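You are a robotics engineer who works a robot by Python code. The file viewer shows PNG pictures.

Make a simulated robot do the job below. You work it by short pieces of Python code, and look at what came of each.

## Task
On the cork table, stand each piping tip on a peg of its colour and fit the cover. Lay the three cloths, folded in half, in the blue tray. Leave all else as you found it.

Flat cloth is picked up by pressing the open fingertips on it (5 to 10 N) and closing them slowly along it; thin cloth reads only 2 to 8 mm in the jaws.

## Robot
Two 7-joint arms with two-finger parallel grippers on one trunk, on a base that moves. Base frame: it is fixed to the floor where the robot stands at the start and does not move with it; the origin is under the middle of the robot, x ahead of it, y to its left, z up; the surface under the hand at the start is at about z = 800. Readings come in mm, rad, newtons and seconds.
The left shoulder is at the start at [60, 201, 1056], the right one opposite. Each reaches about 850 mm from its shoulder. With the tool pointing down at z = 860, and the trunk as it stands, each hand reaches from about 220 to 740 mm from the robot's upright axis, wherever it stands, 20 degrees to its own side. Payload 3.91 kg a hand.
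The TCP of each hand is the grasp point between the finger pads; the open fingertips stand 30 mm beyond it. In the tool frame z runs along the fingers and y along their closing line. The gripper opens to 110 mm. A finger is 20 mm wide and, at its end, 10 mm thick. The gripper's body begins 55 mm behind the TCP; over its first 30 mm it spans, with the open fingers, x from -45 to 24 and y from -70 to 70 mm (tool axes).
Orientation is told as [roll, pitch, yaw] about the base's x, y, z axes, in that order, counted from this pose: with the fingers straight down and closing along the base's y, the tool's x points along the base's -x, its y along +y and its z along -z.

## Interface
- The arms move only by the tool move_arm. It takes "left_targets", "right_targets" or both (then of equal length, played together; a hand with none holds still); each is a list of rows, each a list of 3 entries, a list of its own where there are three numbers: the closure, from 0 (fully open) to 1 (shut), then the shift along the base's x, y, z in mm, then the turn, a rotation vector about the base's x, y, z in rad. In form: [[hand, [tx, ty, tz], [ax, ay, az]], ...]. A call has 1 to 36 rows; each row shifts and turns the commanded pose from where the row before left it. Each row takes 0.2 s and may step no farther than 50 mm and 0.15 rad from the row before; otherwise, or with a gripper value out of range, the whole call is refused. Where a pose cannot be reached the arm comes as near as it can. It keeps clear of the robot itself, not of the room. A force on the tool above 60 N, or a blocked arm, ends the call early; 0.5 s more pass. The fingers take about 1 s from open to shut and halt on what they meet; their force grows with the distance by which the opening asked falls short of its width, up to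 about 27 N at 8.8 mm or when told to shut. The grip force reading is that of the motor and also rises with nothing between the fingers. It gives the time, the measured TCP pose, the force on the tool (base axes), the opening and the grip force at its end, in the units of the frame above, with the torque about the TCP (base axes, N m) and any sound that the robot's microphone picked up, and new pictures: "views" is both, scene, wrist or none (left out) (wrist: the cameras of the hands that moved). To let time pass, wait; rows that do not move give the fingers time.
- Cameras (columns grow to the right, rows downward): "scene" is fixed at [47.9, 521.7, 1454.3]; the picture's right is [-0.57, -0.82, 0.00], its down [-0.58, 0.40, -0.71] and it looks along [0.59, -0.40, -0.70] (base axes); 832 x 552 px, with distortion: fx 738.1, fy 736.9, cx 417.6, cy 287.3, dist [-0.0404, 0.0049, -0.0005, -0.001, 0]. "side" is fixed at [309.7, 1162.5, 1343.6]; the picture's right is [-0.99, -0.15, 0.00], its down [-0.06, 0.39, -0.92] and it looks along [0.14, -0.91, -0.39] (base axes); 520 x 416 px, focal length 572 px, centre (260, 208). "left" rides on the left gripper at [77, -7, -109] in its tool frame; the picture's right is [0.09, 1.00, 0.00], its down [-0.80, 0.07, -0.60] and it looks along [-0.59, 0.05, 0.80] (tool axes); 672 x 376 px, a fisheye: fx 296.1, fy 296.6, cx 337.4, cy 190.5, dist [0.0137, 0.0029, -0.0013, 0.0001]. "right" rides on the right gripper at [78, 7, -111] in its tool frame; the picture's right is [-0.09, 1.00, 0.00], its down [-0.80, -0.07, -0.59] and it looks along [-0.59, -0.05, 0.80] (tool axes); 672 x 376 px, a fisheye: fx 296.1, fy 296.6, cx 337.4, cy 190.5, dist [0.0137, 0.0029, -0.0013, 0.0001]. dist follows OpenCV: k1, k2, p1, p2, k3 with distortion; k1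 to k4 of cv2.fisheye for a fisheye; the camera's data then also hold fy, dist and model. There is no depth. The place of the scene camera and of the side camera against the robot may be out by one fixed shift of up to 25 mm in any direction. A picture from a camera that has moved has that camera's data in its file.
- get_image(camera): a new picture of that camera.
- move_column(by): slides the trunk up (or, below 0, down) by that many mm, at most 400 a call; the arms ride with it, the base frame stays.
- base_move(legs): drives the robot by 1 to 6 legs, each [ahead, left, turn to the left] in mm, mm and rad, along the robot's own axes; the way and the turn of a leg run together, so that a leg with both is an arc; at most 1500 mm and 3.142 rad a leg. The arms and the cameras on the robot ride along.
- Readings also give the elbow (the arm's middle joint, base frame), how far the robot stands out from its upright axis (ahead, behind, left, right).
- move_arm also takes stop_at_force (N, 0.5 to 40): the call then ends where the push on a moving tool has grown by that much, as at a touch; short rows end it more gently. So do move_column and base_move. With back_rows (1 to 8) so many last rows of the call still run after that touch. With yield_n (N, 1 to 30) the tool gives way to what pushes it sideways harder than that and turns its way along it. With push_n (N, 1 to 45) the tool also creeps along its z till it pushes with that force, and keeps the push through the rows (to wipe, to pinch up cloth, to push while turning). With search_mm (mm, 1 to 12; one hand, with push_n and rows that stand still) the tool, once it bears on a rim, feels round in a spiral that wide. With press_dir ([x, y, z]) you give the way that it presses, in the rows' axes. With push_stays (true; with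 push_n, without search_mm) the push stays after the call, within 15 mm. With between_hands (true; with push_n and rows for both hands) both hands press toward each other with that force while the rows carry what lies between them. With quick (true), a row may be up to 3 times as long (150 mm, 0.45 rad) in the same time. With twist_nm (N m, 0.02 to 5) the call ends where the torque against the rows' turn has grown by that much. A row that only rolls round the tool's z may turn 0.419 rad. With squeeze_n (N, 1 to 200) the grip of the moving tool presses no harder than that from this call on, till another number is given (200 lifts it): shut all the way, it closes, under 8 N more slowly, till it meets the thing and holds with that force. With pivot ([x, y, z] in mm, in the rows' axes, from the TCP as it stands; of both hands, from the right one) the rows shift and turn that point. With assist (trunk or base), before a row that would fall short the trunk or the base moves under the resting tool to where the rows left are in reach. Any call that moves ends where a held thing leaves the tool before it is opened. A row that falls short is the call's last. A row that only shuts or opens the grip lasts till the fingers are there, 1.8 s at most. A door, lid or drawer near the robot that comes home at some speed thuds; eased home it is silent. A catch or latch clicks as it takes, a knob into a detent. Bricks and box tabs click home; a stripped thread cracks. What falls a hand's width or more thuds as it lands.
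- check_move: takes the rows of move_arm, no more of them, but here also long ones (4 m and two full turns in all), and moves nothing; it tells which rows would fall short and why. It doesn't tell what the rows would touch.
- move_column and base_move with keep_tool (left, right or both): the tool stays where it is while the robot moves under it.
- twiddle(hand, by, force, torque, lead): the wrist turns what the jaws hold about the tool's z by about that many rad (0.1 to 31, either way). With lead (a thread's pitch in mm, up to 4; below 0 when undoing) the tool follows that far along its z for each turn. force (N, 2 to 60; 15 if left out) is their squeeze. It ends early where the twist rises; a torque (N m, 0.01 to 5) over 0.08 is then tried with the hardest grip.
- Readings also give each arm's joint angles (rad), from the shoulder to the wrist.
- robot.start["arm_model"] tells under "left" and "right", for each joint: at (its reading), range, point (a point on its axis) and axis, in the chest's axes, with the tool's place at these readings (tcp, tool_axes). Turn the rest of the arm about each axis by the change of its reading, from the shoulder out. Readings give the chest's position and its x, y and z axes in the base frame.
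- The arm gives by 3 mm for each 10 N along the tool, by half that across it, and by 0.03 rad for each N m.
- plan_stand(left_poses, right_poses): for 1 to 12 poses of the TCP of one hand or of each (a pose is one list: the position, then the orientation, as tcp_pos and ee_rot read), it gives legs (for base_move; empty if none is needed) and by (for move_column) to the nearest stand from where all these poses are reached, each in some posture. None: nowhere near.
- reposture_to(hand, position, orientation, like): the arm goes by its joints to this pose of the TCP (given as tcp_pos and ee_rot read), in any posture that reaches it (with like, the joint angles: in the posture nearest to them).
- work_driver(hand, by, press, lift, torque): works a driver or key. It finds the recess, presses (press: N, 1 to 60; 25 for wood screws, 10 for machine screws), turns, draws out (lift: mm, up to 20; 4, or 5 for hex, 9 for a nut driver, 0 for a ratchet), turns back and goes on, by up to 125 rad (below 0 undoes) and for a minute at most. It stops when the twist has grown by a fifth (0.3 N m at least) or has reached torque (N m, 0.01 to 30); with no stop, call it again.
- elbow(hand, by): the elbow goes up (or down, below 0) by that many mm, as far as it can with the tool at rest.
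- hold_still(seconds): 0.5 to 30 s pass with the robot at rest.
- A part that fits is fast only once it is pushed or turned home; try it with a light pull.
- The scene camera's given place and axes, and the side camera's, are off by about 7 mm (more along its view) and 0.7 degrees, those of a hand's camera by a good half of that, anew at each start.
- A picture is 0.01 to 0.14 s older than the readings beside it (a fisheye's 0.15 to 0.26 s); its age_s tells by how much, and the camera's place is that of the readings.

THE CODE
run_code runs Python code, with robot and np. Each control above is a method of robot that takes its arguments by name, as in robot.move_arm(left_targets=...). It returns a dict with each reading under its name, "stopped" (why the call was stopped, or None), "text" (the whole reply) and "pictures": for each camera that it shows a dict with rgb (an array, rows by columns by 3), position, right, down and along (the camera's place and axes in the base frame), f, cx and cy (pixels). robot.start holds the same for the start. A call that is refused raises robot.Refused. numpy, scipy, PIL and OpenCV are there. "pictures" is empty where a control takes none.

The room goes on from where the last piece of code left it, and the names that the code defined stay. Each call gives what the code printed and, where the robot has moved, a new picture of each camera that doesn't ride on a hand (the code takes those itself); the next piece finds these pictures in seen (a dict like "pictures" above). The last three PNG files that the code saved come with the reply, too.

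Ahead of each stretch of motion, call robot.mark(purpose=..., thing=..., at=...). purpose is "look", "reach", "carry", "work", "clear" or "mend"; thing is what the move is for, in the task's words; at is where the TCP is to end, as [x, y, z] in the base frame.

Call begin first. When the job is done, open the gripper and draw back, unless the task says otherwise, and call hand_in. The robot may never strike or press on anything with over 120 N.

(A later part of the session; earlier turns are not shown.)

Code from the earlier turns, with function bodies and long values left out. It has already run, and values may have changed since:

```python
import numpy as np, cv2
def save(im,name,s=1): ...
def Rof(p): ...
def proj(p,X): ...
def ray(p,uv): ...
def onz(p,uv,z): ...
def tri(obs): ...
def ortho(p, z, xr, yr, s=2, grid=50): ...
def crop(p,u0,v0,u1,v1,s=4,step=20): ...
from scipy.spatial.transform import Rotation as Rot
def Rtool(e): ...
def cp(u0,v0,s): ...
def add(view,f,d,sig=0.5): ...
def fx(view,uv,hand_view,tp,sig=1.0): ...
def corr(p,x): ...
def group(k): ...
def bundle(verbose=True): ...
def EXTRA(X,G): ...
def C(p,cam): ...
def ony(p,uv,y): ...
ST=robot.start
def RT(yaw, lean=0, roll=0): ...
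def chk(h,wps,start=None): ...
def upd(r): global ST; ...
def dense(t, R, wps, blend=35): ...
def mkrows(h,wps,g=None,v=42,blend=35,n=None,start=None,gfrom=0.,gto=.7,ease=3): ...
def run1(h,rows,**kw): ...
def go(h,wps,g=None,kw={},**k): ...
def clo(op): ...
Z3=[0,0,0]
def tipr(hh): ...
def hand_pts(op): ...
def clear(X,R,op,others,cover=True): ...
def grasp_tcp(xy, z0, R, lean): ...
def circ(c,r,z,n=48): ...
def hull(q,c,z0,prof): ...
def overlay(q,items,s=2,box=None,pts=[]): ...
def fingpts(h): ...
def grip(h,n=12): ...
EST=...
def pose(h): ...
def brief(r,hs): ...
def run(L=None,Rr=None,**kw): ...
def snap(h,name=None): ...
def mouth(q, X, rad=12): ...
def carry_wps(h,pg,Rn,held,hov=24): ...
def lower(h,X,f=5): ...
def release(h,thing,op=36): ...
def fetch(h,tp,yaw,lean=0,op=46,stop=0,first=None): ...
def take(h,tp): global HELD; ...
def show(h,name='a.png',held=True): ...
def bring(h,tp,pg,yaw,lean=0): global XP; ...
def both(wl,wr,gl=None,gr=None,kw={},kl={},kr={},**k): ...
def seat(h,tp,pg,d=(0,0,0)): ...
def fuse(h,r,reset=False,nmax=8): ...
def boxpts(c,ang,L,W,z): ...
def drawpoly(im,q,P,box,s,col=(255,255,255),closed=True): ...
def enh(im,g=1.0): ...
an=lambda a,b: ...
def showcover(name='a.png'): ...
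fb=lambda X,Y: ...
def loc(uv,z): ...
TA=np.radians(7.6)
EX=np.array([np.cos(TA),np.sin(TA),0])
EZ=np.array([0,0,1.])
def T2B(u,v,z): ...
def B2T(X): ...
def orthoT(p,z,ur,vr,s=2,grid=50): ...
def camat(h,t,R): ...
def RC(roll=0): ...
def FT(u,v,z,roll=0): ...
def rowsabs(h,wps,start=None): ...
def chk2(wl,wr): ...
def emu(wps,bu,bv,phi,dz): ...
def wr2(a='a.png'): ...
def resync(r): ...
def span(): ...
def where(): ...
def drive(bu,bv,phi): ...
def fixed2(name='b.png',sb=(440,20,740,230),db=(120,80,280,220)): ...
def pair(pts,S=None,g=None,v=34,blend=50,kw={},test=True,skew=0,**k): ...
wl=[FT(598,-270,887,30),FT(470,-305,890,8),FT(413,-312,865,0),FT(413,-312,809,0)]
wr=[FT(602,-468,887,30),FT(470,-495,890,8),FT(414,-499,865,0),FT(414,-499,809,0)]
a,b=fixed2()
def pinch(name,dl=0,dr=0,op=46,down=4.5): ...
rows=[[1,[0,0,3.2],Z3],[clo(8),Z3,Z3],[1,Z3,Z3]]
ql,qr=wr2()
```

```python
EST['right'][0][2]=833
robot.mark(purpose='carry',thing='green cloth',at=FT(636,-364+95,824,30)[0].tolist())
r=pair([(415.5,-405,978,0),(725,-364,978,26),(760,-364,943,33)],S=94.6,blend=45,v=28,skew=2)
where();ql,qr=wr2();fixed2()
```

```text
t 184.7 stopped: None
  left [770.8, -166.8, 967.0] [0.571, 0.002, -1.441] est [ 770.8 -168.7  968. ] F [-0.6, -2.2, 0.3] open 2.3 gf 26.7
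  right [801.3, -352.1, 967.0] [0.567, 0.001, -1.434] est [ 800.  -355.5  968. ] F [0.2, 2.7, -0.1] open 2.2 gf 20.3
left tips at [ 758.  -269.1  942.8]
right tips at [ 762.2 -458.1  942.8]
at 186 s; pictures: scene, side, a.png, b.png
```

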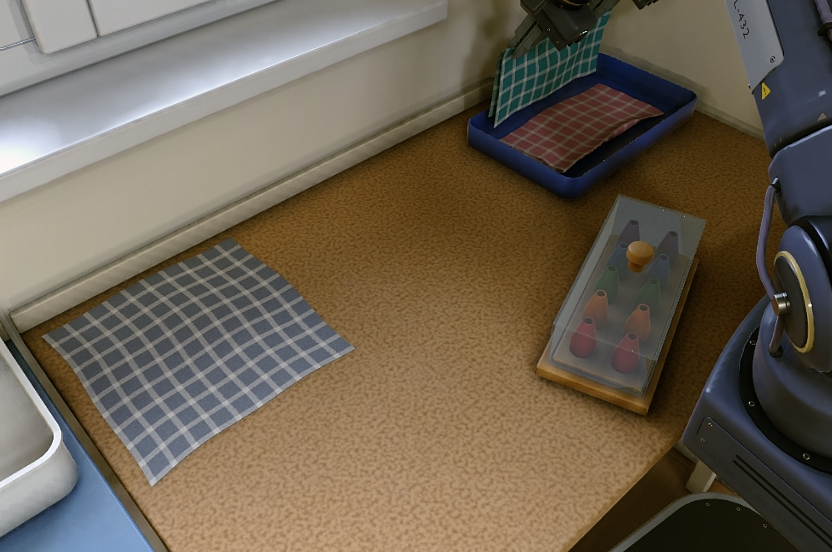

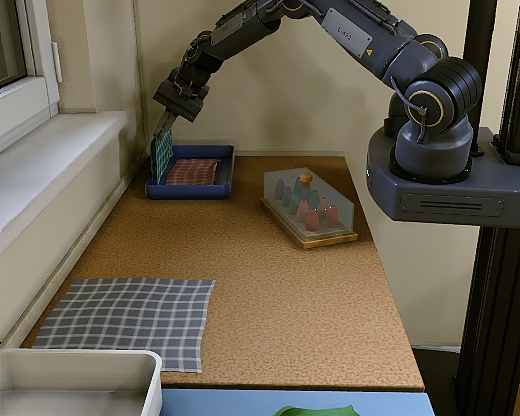

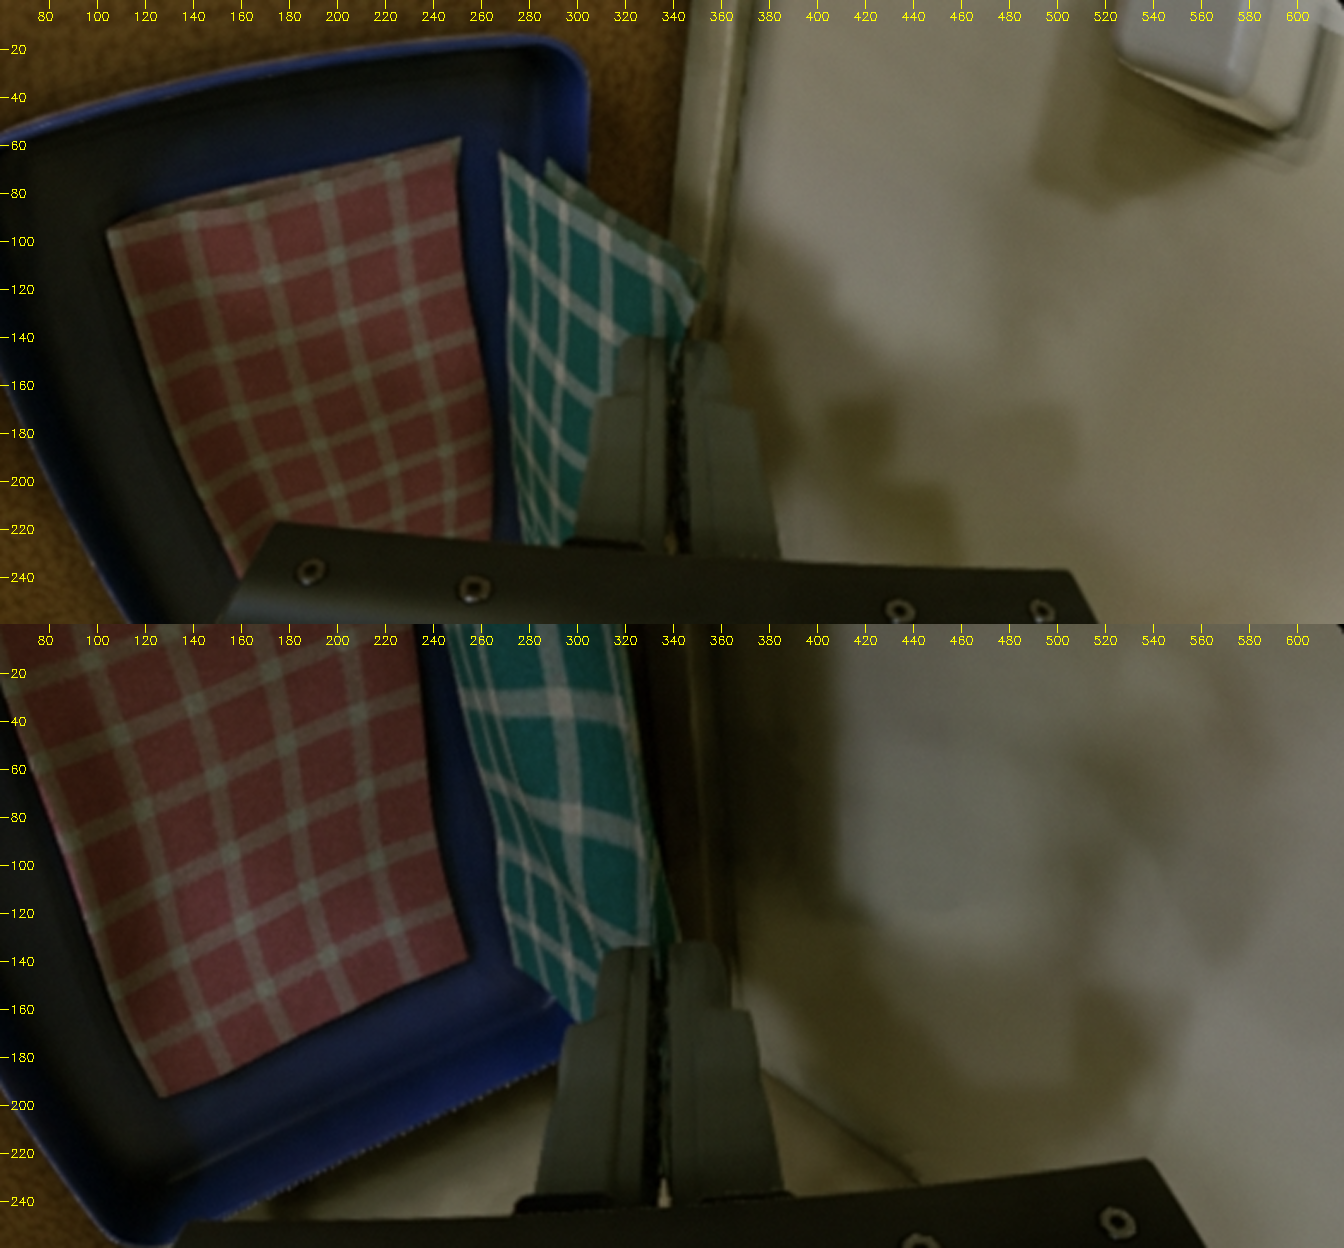

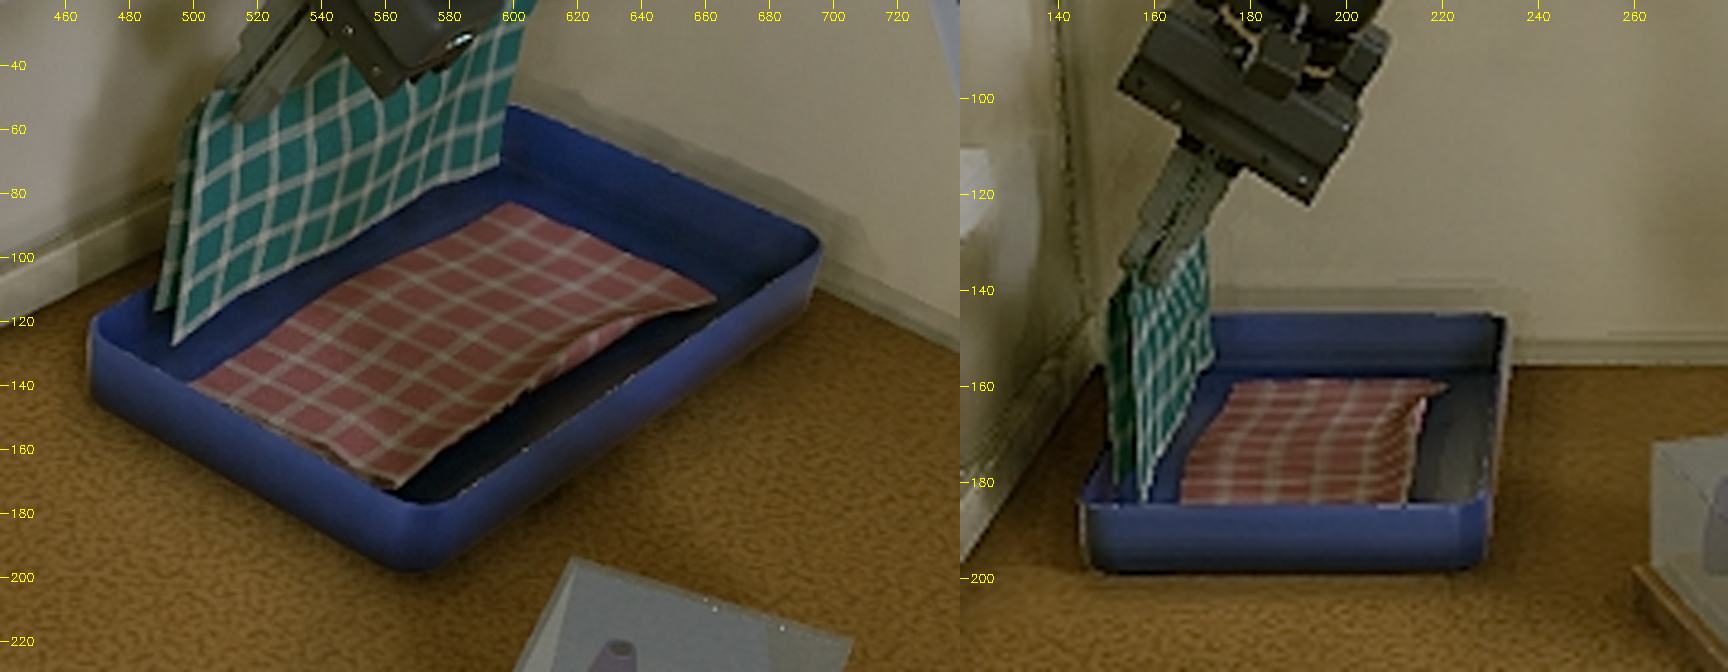

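```python
r=pair([(760,-364,920,33),(733,-364,908,33),(661,-364,843,31),(636,-364,824,30)],S=94.2,blend=10,v=13,skew=2)
where();ql,qr=wr2();fixed2()
```

```text
t 189.6 stopped: None
  left [649.3, -184.8, 847.3] [0.528, -0.001, -1.437] est [ 649.3 -185.5  849.6] F [0.8, -1.4, -0.4] open 2.3 gf 27.0
  right [675.5, -371.7, 848.7] [0.521, 0.002, -1.436] est [ 677.8 -371.8  849.8] F [0.2, 1.8, -0.1] open 2.2 gf 20.4
left tips at [ 634.  -269.7  823.7]
right tips at [ 637.7 -458.1  823.8]
at 190 s; pictures: scene, side, a.png, b.png
```

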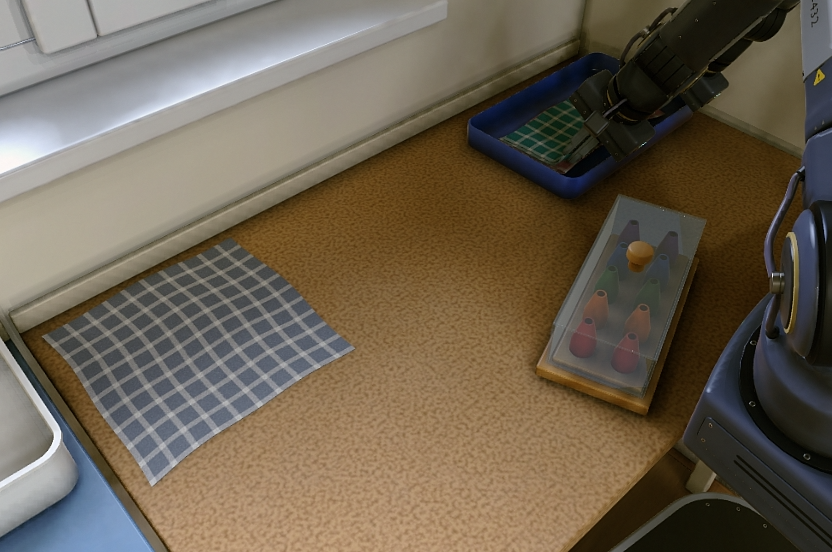

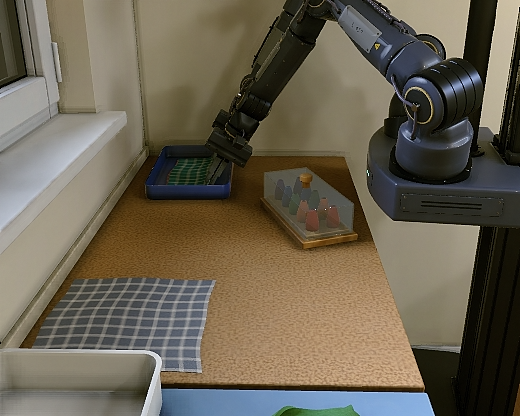

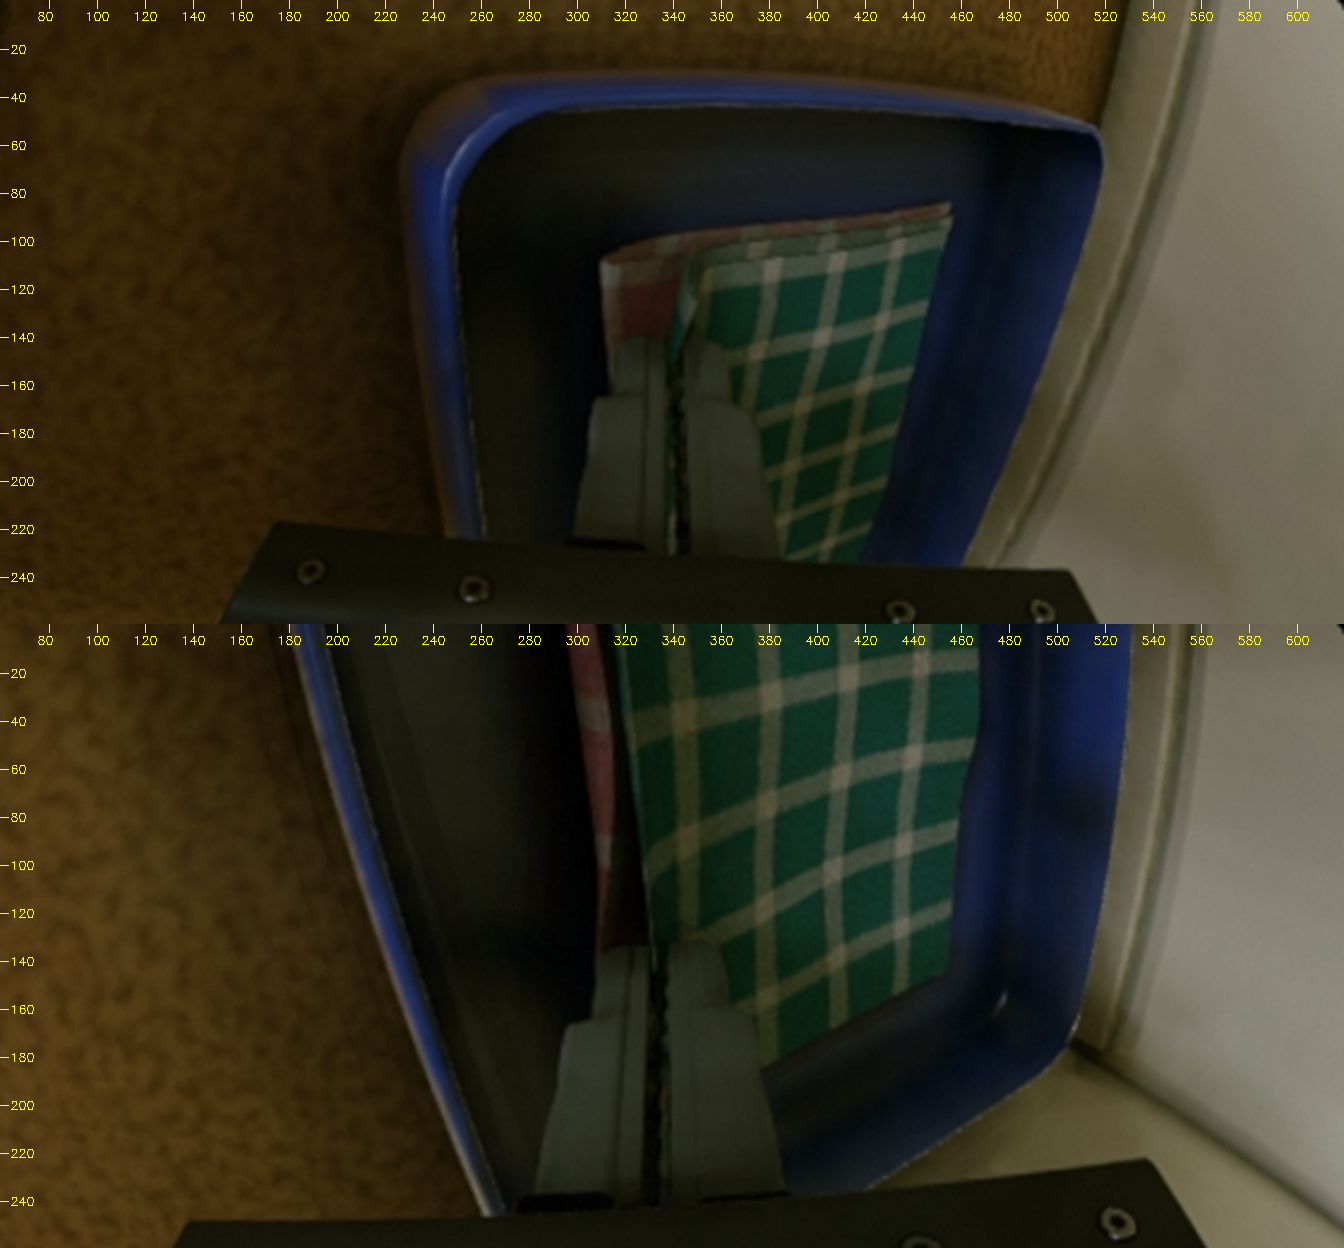

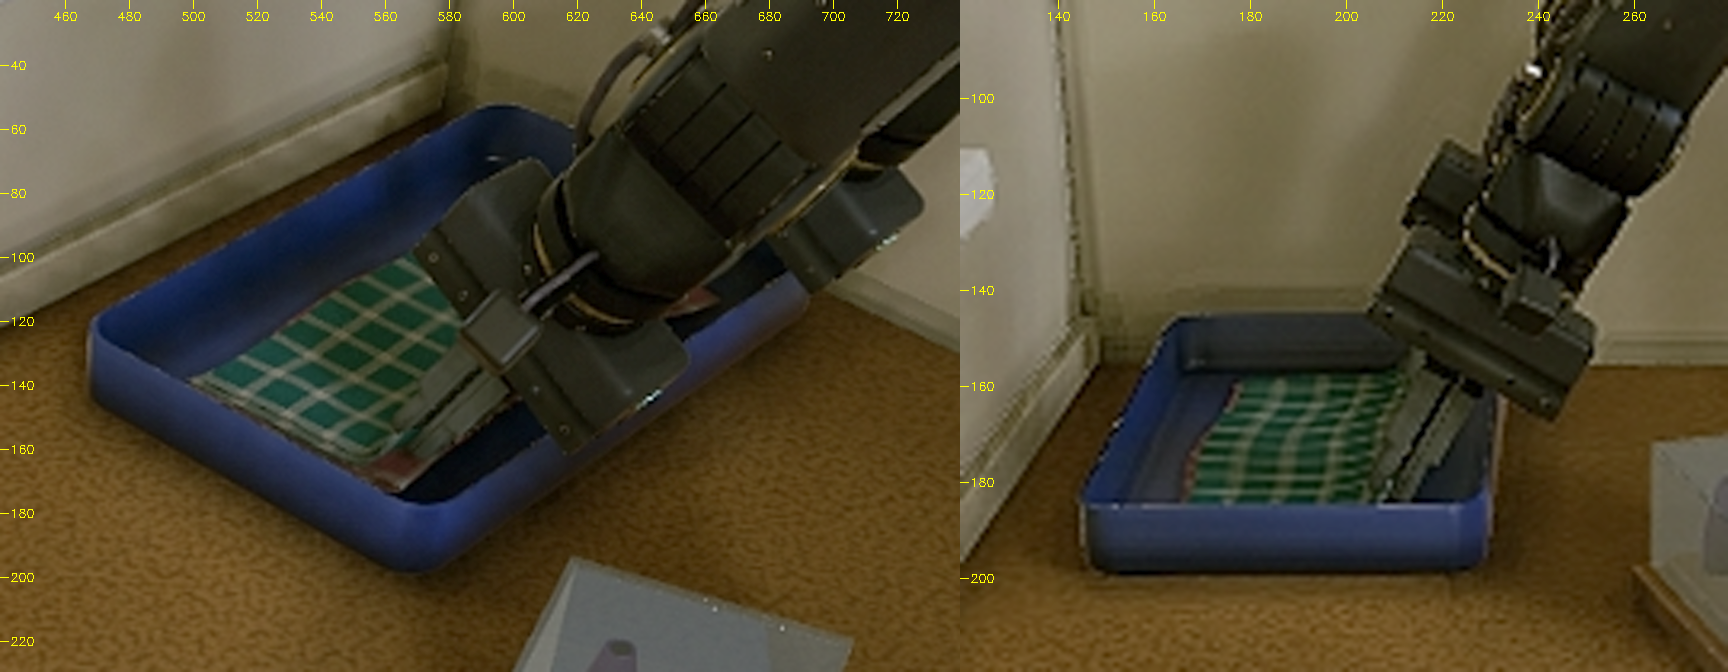

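```python
robot.mark(purpose='clear',thing='green cloth',at=pose('left')[0].tolist())
run(L=[[clo(17),Z3,Z3]],Rr=[[clo(17),Z3,Z3]])
def pre(wp,bu,bv,phi):
    # pose now that becomes wp after the drive to (bu,bv,phi)
    x,y,a=ST['robot x, y, heading'];M=Rot.from_euler('z',a-(np.radians(phi)+TA)).as_matrix()
    return (np.array([x,y,0])+M@(wp[0]-T2B(bu,bv,0)),M@wp[1])
def arc(bu,bv,phi):
    l=drive(bu,bv,phi);th=l[2];c,s=np.cos(th/2),np.sin(th/2);k=(th/2)/s if abs(th)>1e-6 else 1
    return [float(k*(c*l[0]+s*l[1])),float(k*(-s*l[0]+c*l[1])),th]
SL=(70,150,8)
wl=[FT(596,-270,892,30),pre(FT(615,415,925),*SL)];wr=[FT(600,-458,892,30),pre(FT(615,219,925),*SL)]
print(B2T(wl[1][0]),B2T(wr[1][0]),chk2(wl,wr))
robot.mark(purpose='reach',thing='grey cloth',at=FT(703,415,809)[0].tolist())
both(wl,wr,clo(46),clo(46),v=32,blend=30,gfrom=.3,gto=.8)
leg=arc(*SL);print(leg)
r=upd(robot.base_move(legs=[leg]));resync(r);brief(r,['left','right']);print(r['robot x, y, heading'],B2T([*r['robot x, y, heading'][:2],0]),r['stands out'],r['chest position'])
where();ql,qr=wr2();a,b=fixed2()
save(np.hstack([orthoT(ql,801,(540,870),(250,520),2.5),orthoT(qr,801,(540,870),(60,330),2.5)]),'c.png')
```

```text
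t 190.3 stopped: None
  left [649.8, -182.6, 848.1] [0.527, -0.002, -1.437] est [ 649.3 -185.1  849.5] F [0.0, 0.7, -0.1] open 17.4 gf 0.1
  right [677.5, -372.2, 849.3] [0.527, -0.004, -1.436] est [ 677.8 -371.8  849.8] F [0.1, -0.6, 0.6] open 17.1 gf 0.1
[[667.33744909 -32.20138355 955.        ]] [[ 614.0630627  -220.82227252  955.        ]] every row is in reach
t 194.2 stopped: None
  left [666.0, 56.1, 954.3] [0.004, 0.001, -1.713] est [665.8  56.3 954.9] F [0.2, 0.2, 0.7] open 46.3 gf 0.0
  right [637.8, -138.1, 955.1] [-0.001, 0.002, -1.709] est [ 637.9 -137.7  955. ] F [-0.1, 0.3, -0.5] open 46.3 gf 0.0
[-0.2520668468154116, 290.0049412290756, 0.2752713633111154]
t 196.5 stopped: None
  left [559.0, 490.8, 954.7] [0.002, 0.0, -1.448] est [559.  490.8 954.7] F [0.2, -0.2, -0.1] open 46.3 gf 0.0
  right [581.8, 296.7, 953.2] [-0.001, 0.0, -1.439] est [581.8 296.7 953.2] F [0.5, 0.2, 0.6] open 46.3 gf 0.1
[50.6, 167.8, 0.269] [[ 72.34812862 159.63379431   0.        ]] [635.0, 287.0, 333.0, 298.0] [54.1, 165.8, 1116.7]
left tips at [619.1 412.6 924.7]
right tips at [615.9 217.1 923.2]
at 197 s; pictures: scene, side, a.png, b.png, c.png
```

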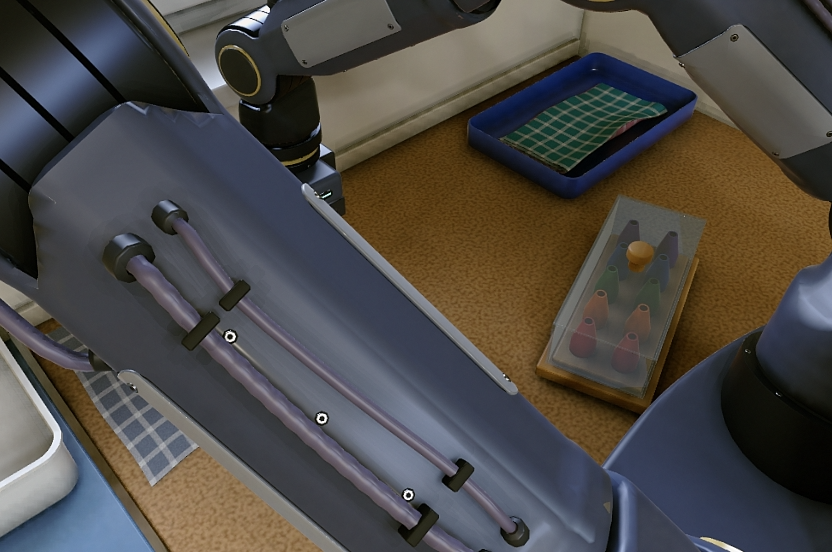

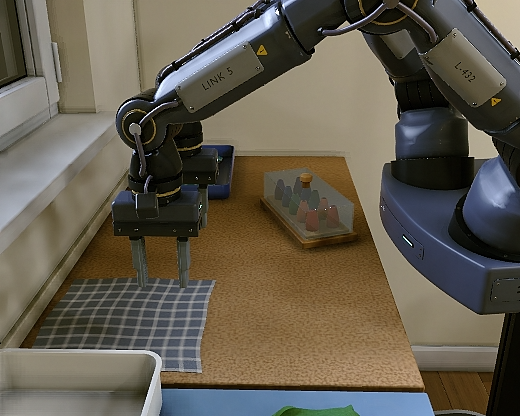

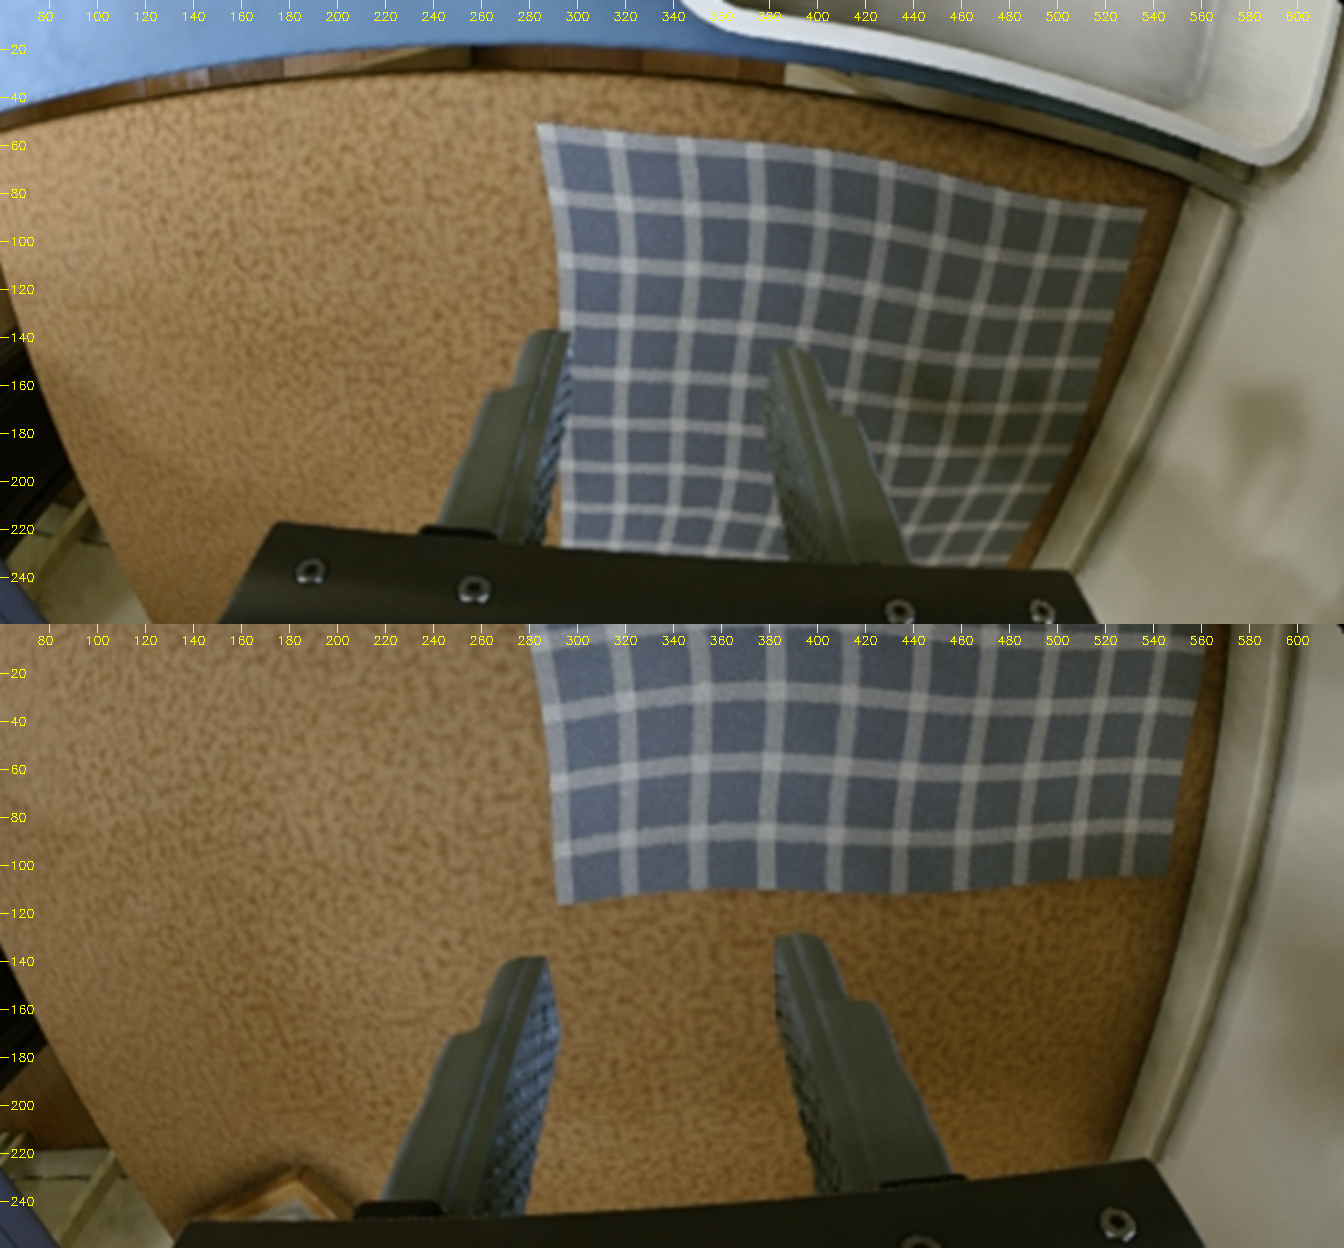

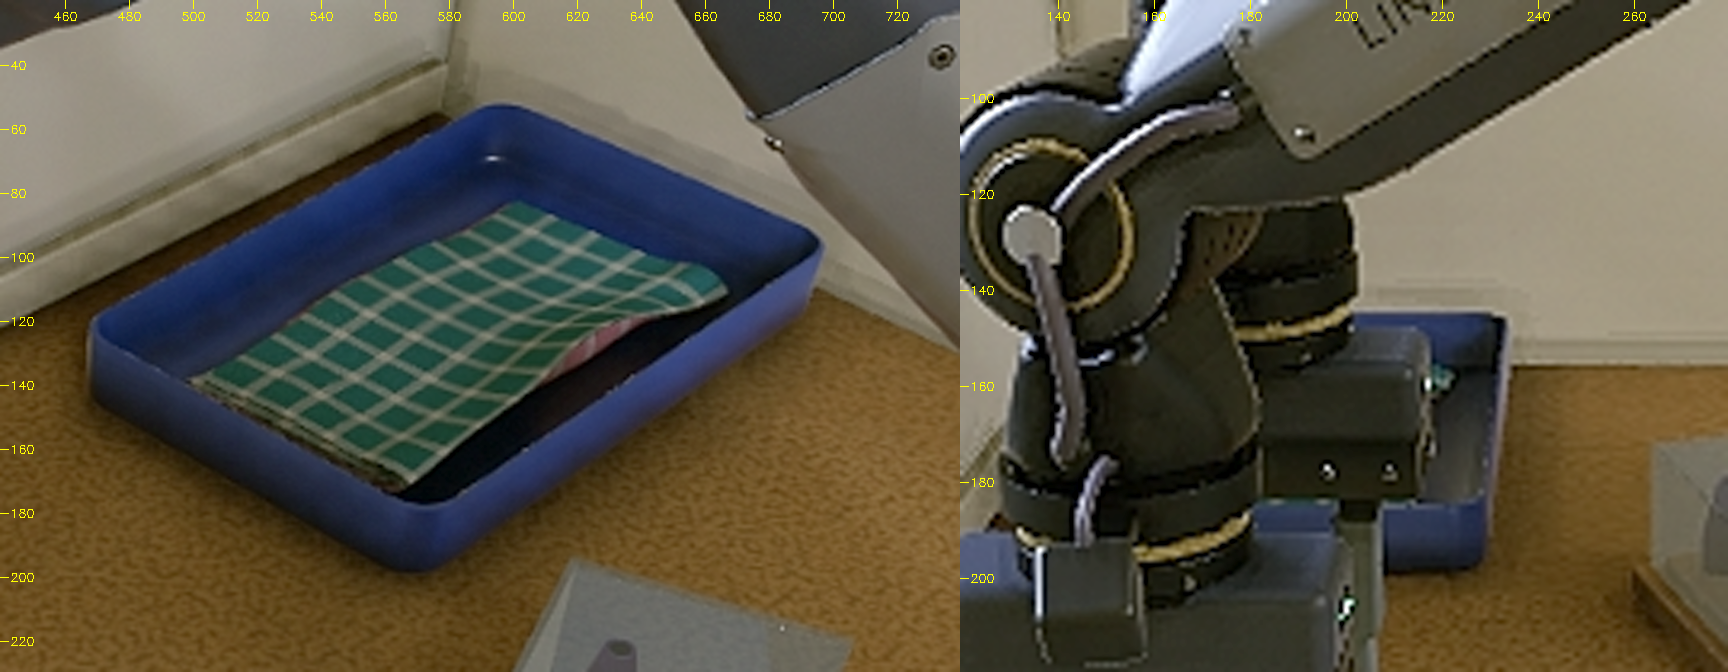

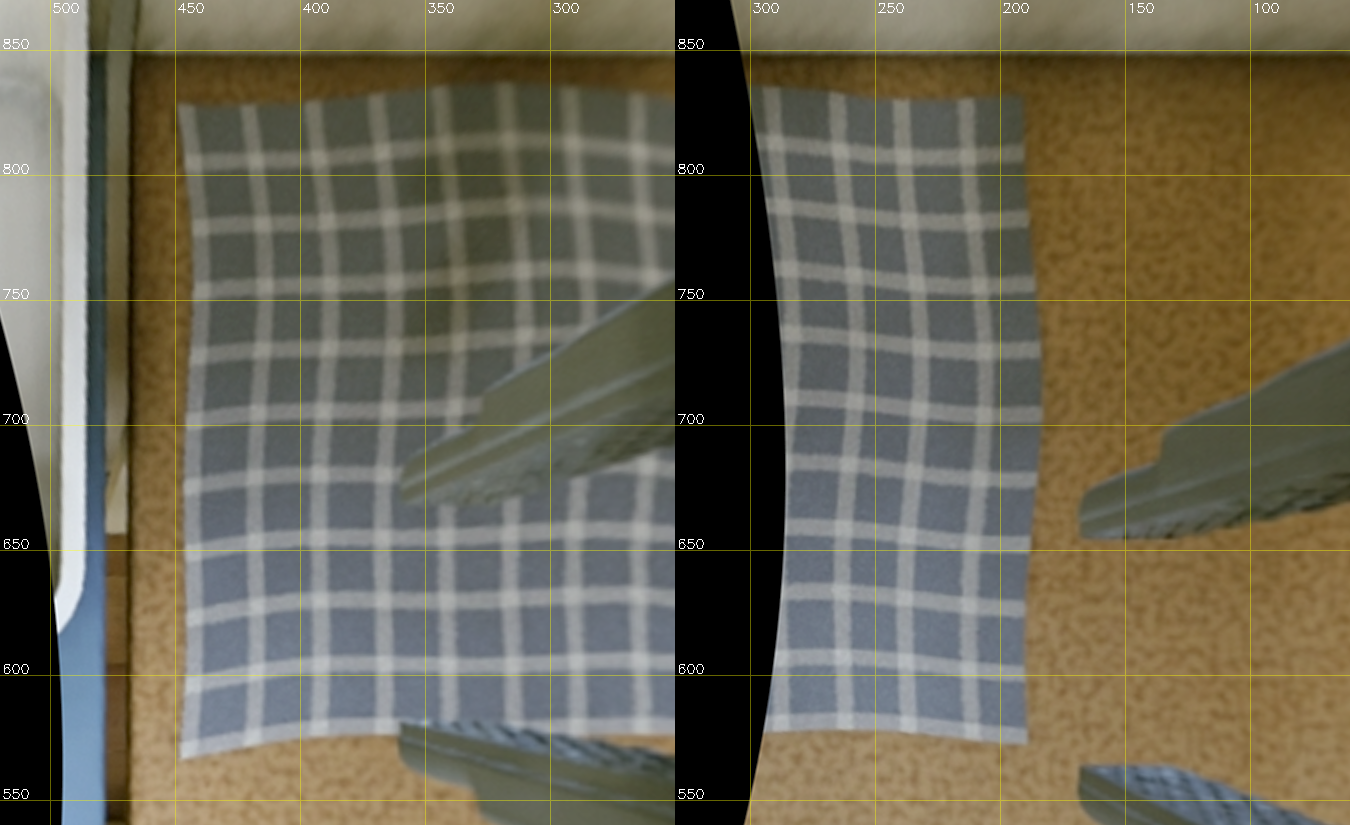

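```python
robot.mark(purpose='reach',thing='grey cloth',at=FT(701.5,415,808)[0].tolist())
pair([(701.5,317,850,0),(701.5,317,808,0)],S=98,v=24,blend=35)
where();ql,qr=wr2()
save(np.hstack([orthoT(ql,801,(540,870),(250,520),2.5),orthoT(qr,801,(540,870),(60,330),2.5)]),'c.png')
```

```text
t 198.8 stopped: None
  left [639.1, 504.0, 837.0] [-0.002, -0.003, -1.438] est [639.8 504.1 837.5] F [0.2, 0.5, -0.4] open 46.3 gf 0.0
  right [665.8, 309.5, 840.7] [-0.001, 0.0, -1.441] est [666.1 309.7 839.4] F [-0.2, -0.2, 0.7] open 46.3 gf 0.1
left tips at [700.8 415.  807.5]
right tips at [701.2 218.9 809.4]
at 199 s; pictures: scene, side, a.png, c.png
```

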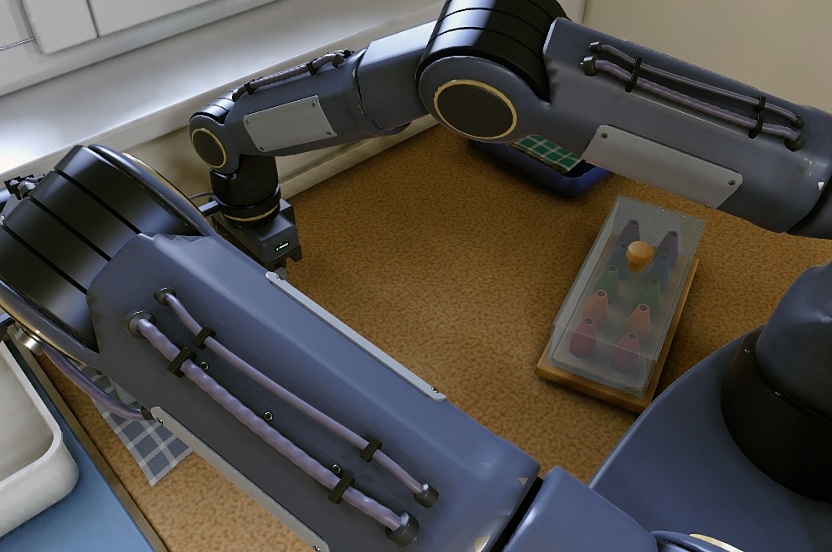

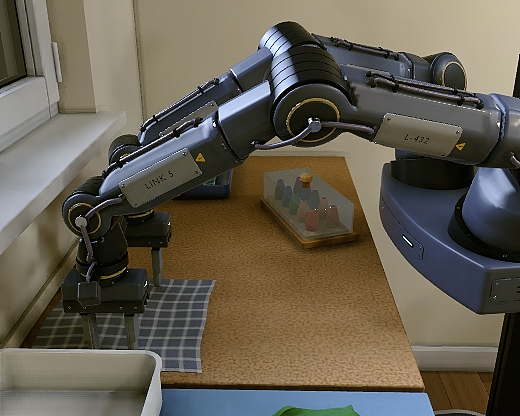

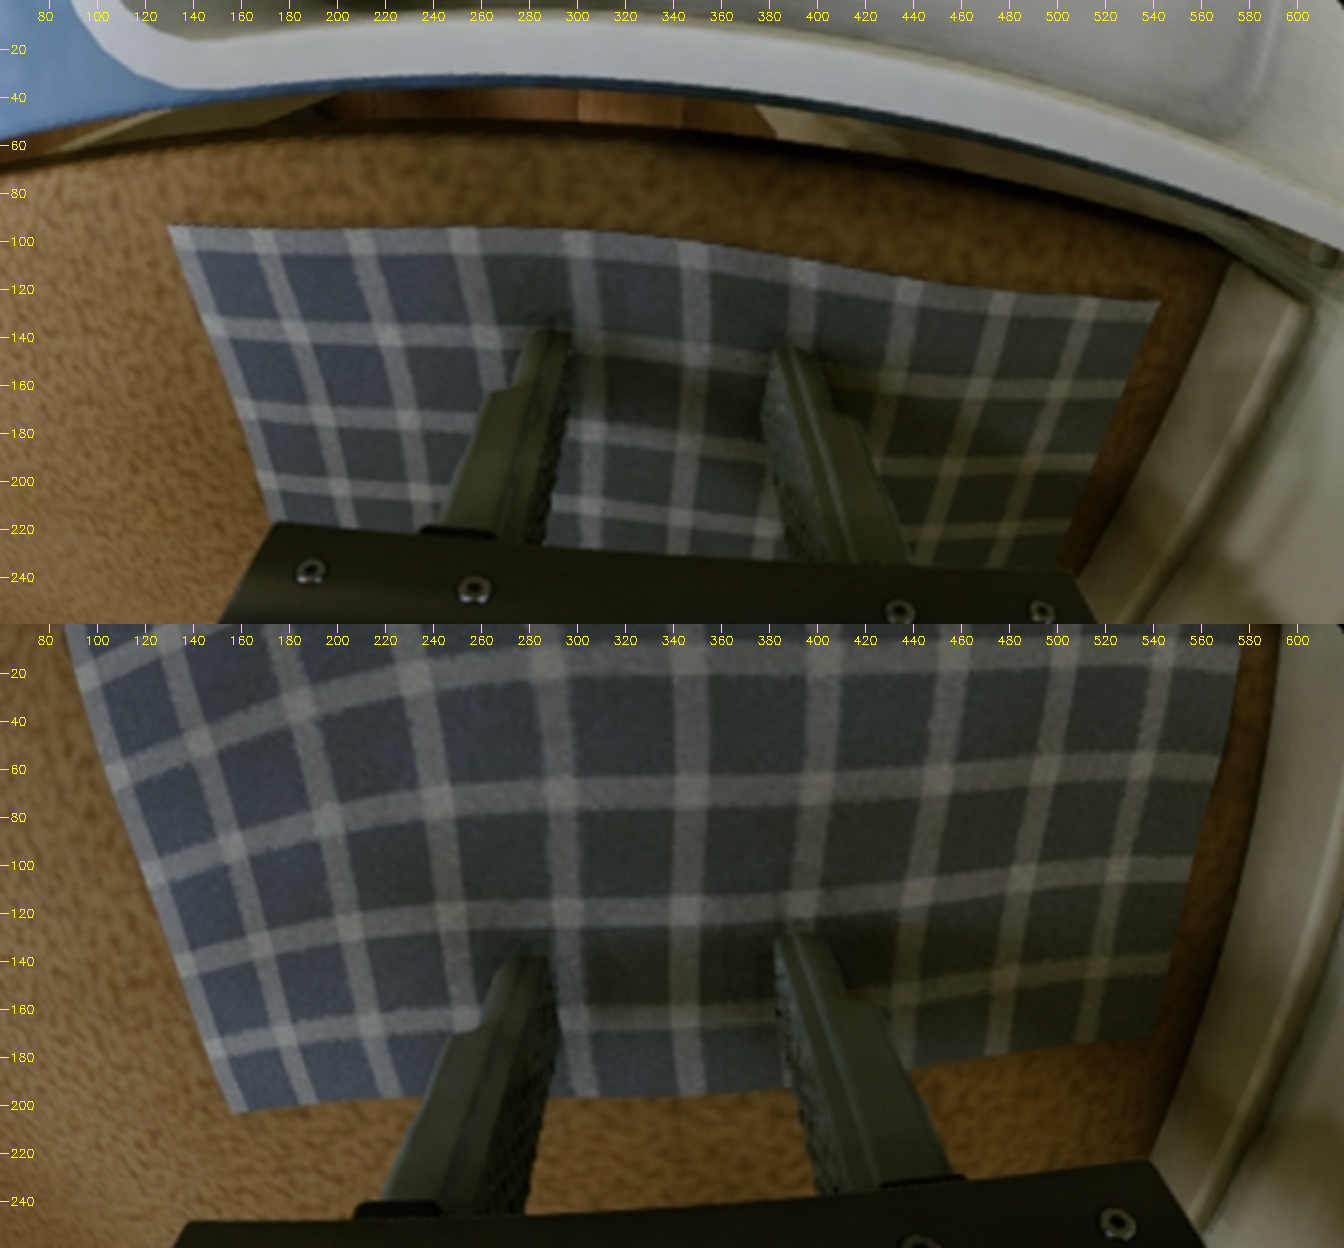

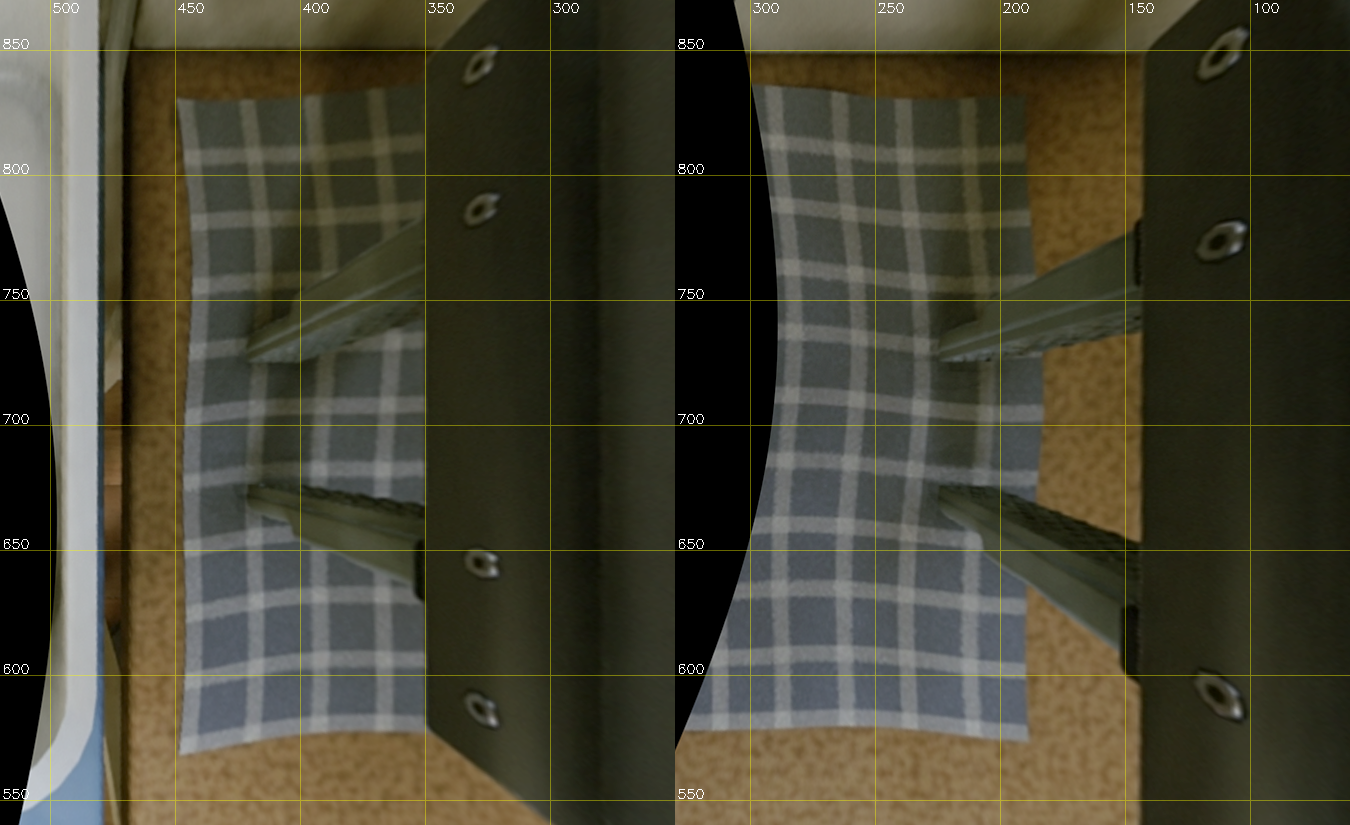

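```python
robot.mark(purpose='work',thing='grey cloth',at=(pose('left')[0]+[0,0,-6]).tolist())
c0=clo(46);rest=[[c0,Z3,Z3]]*3+[[clo(o),Z3,Z3] for o in(39.5,33,26.5,20,13.5,7)]
r=run(L=[[c0,(2.5*EX-3*EZ).tolist(),Z3]]+rest,Rr=[[c0,(1.5*EX-4.5*EZ).tolist(),Z3]]+rest,push_n=7)
assert not r['stopped'] and r['left_opening']<12 and r['right_opening']<12
rows=[[clo(7),[0,0,3.2],Z3],[clo(7),Z3,Z3],[1,Z3,Z3]]
r=run(L=rows,Rr=rows)
ql,qr=wr2();where()
```

```text
t 202.4 stopped: stopped in row 10 (right hand): the held thing left the tool; the commanded pose is now the measured one
  left [641.9, 503.7, 832.7] [-0.001, -0.003, -1.434] est [642.1 504.2 832.7] F [-0.2, -0.1, 1.0] open 7.6 gf 0.0
  right [669.1, 310.6, 831.4] [0.0, -0.006, -1.441] est [668.1 310.1 831.4] F [0.2, 0.4, 0.3] open 6.2 gf 0.1
   ['stopped in row 10 (right hand): the held thing left the tool; the commanded pose is now the measured one']
Traceback (most recent call last):
  File "code59", line 5, in <module>
    assert not r['stopped'] and r['left_opening']<12 and r['right_opening']<12
           ^^^^^^^^^^^^^^^^^^^^^^^^^^^^^^^^^^^^^^^^^^^^^^^^^^^^^^^^^^^^^^^^^^^
AssertionError
at 202 s; pictures: scene, side
```

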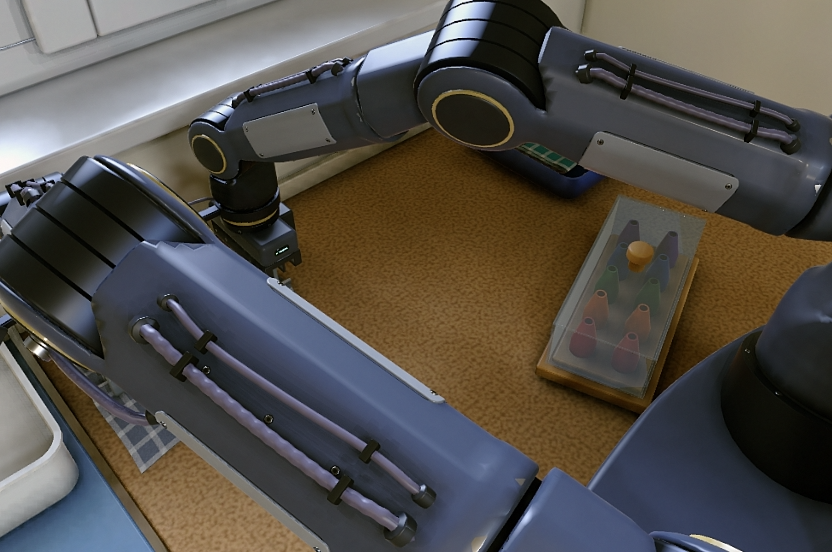

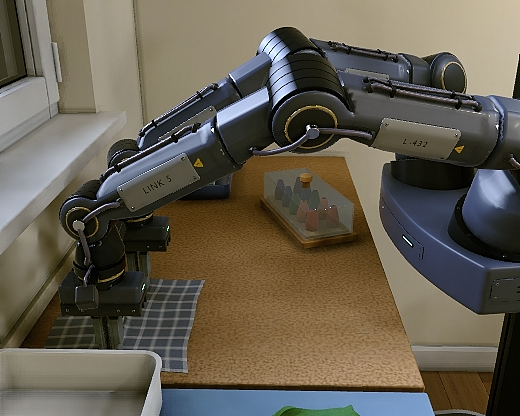

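```python
ql,qr=wr2()
```

```text
at 202 s; pictures: a.png
```

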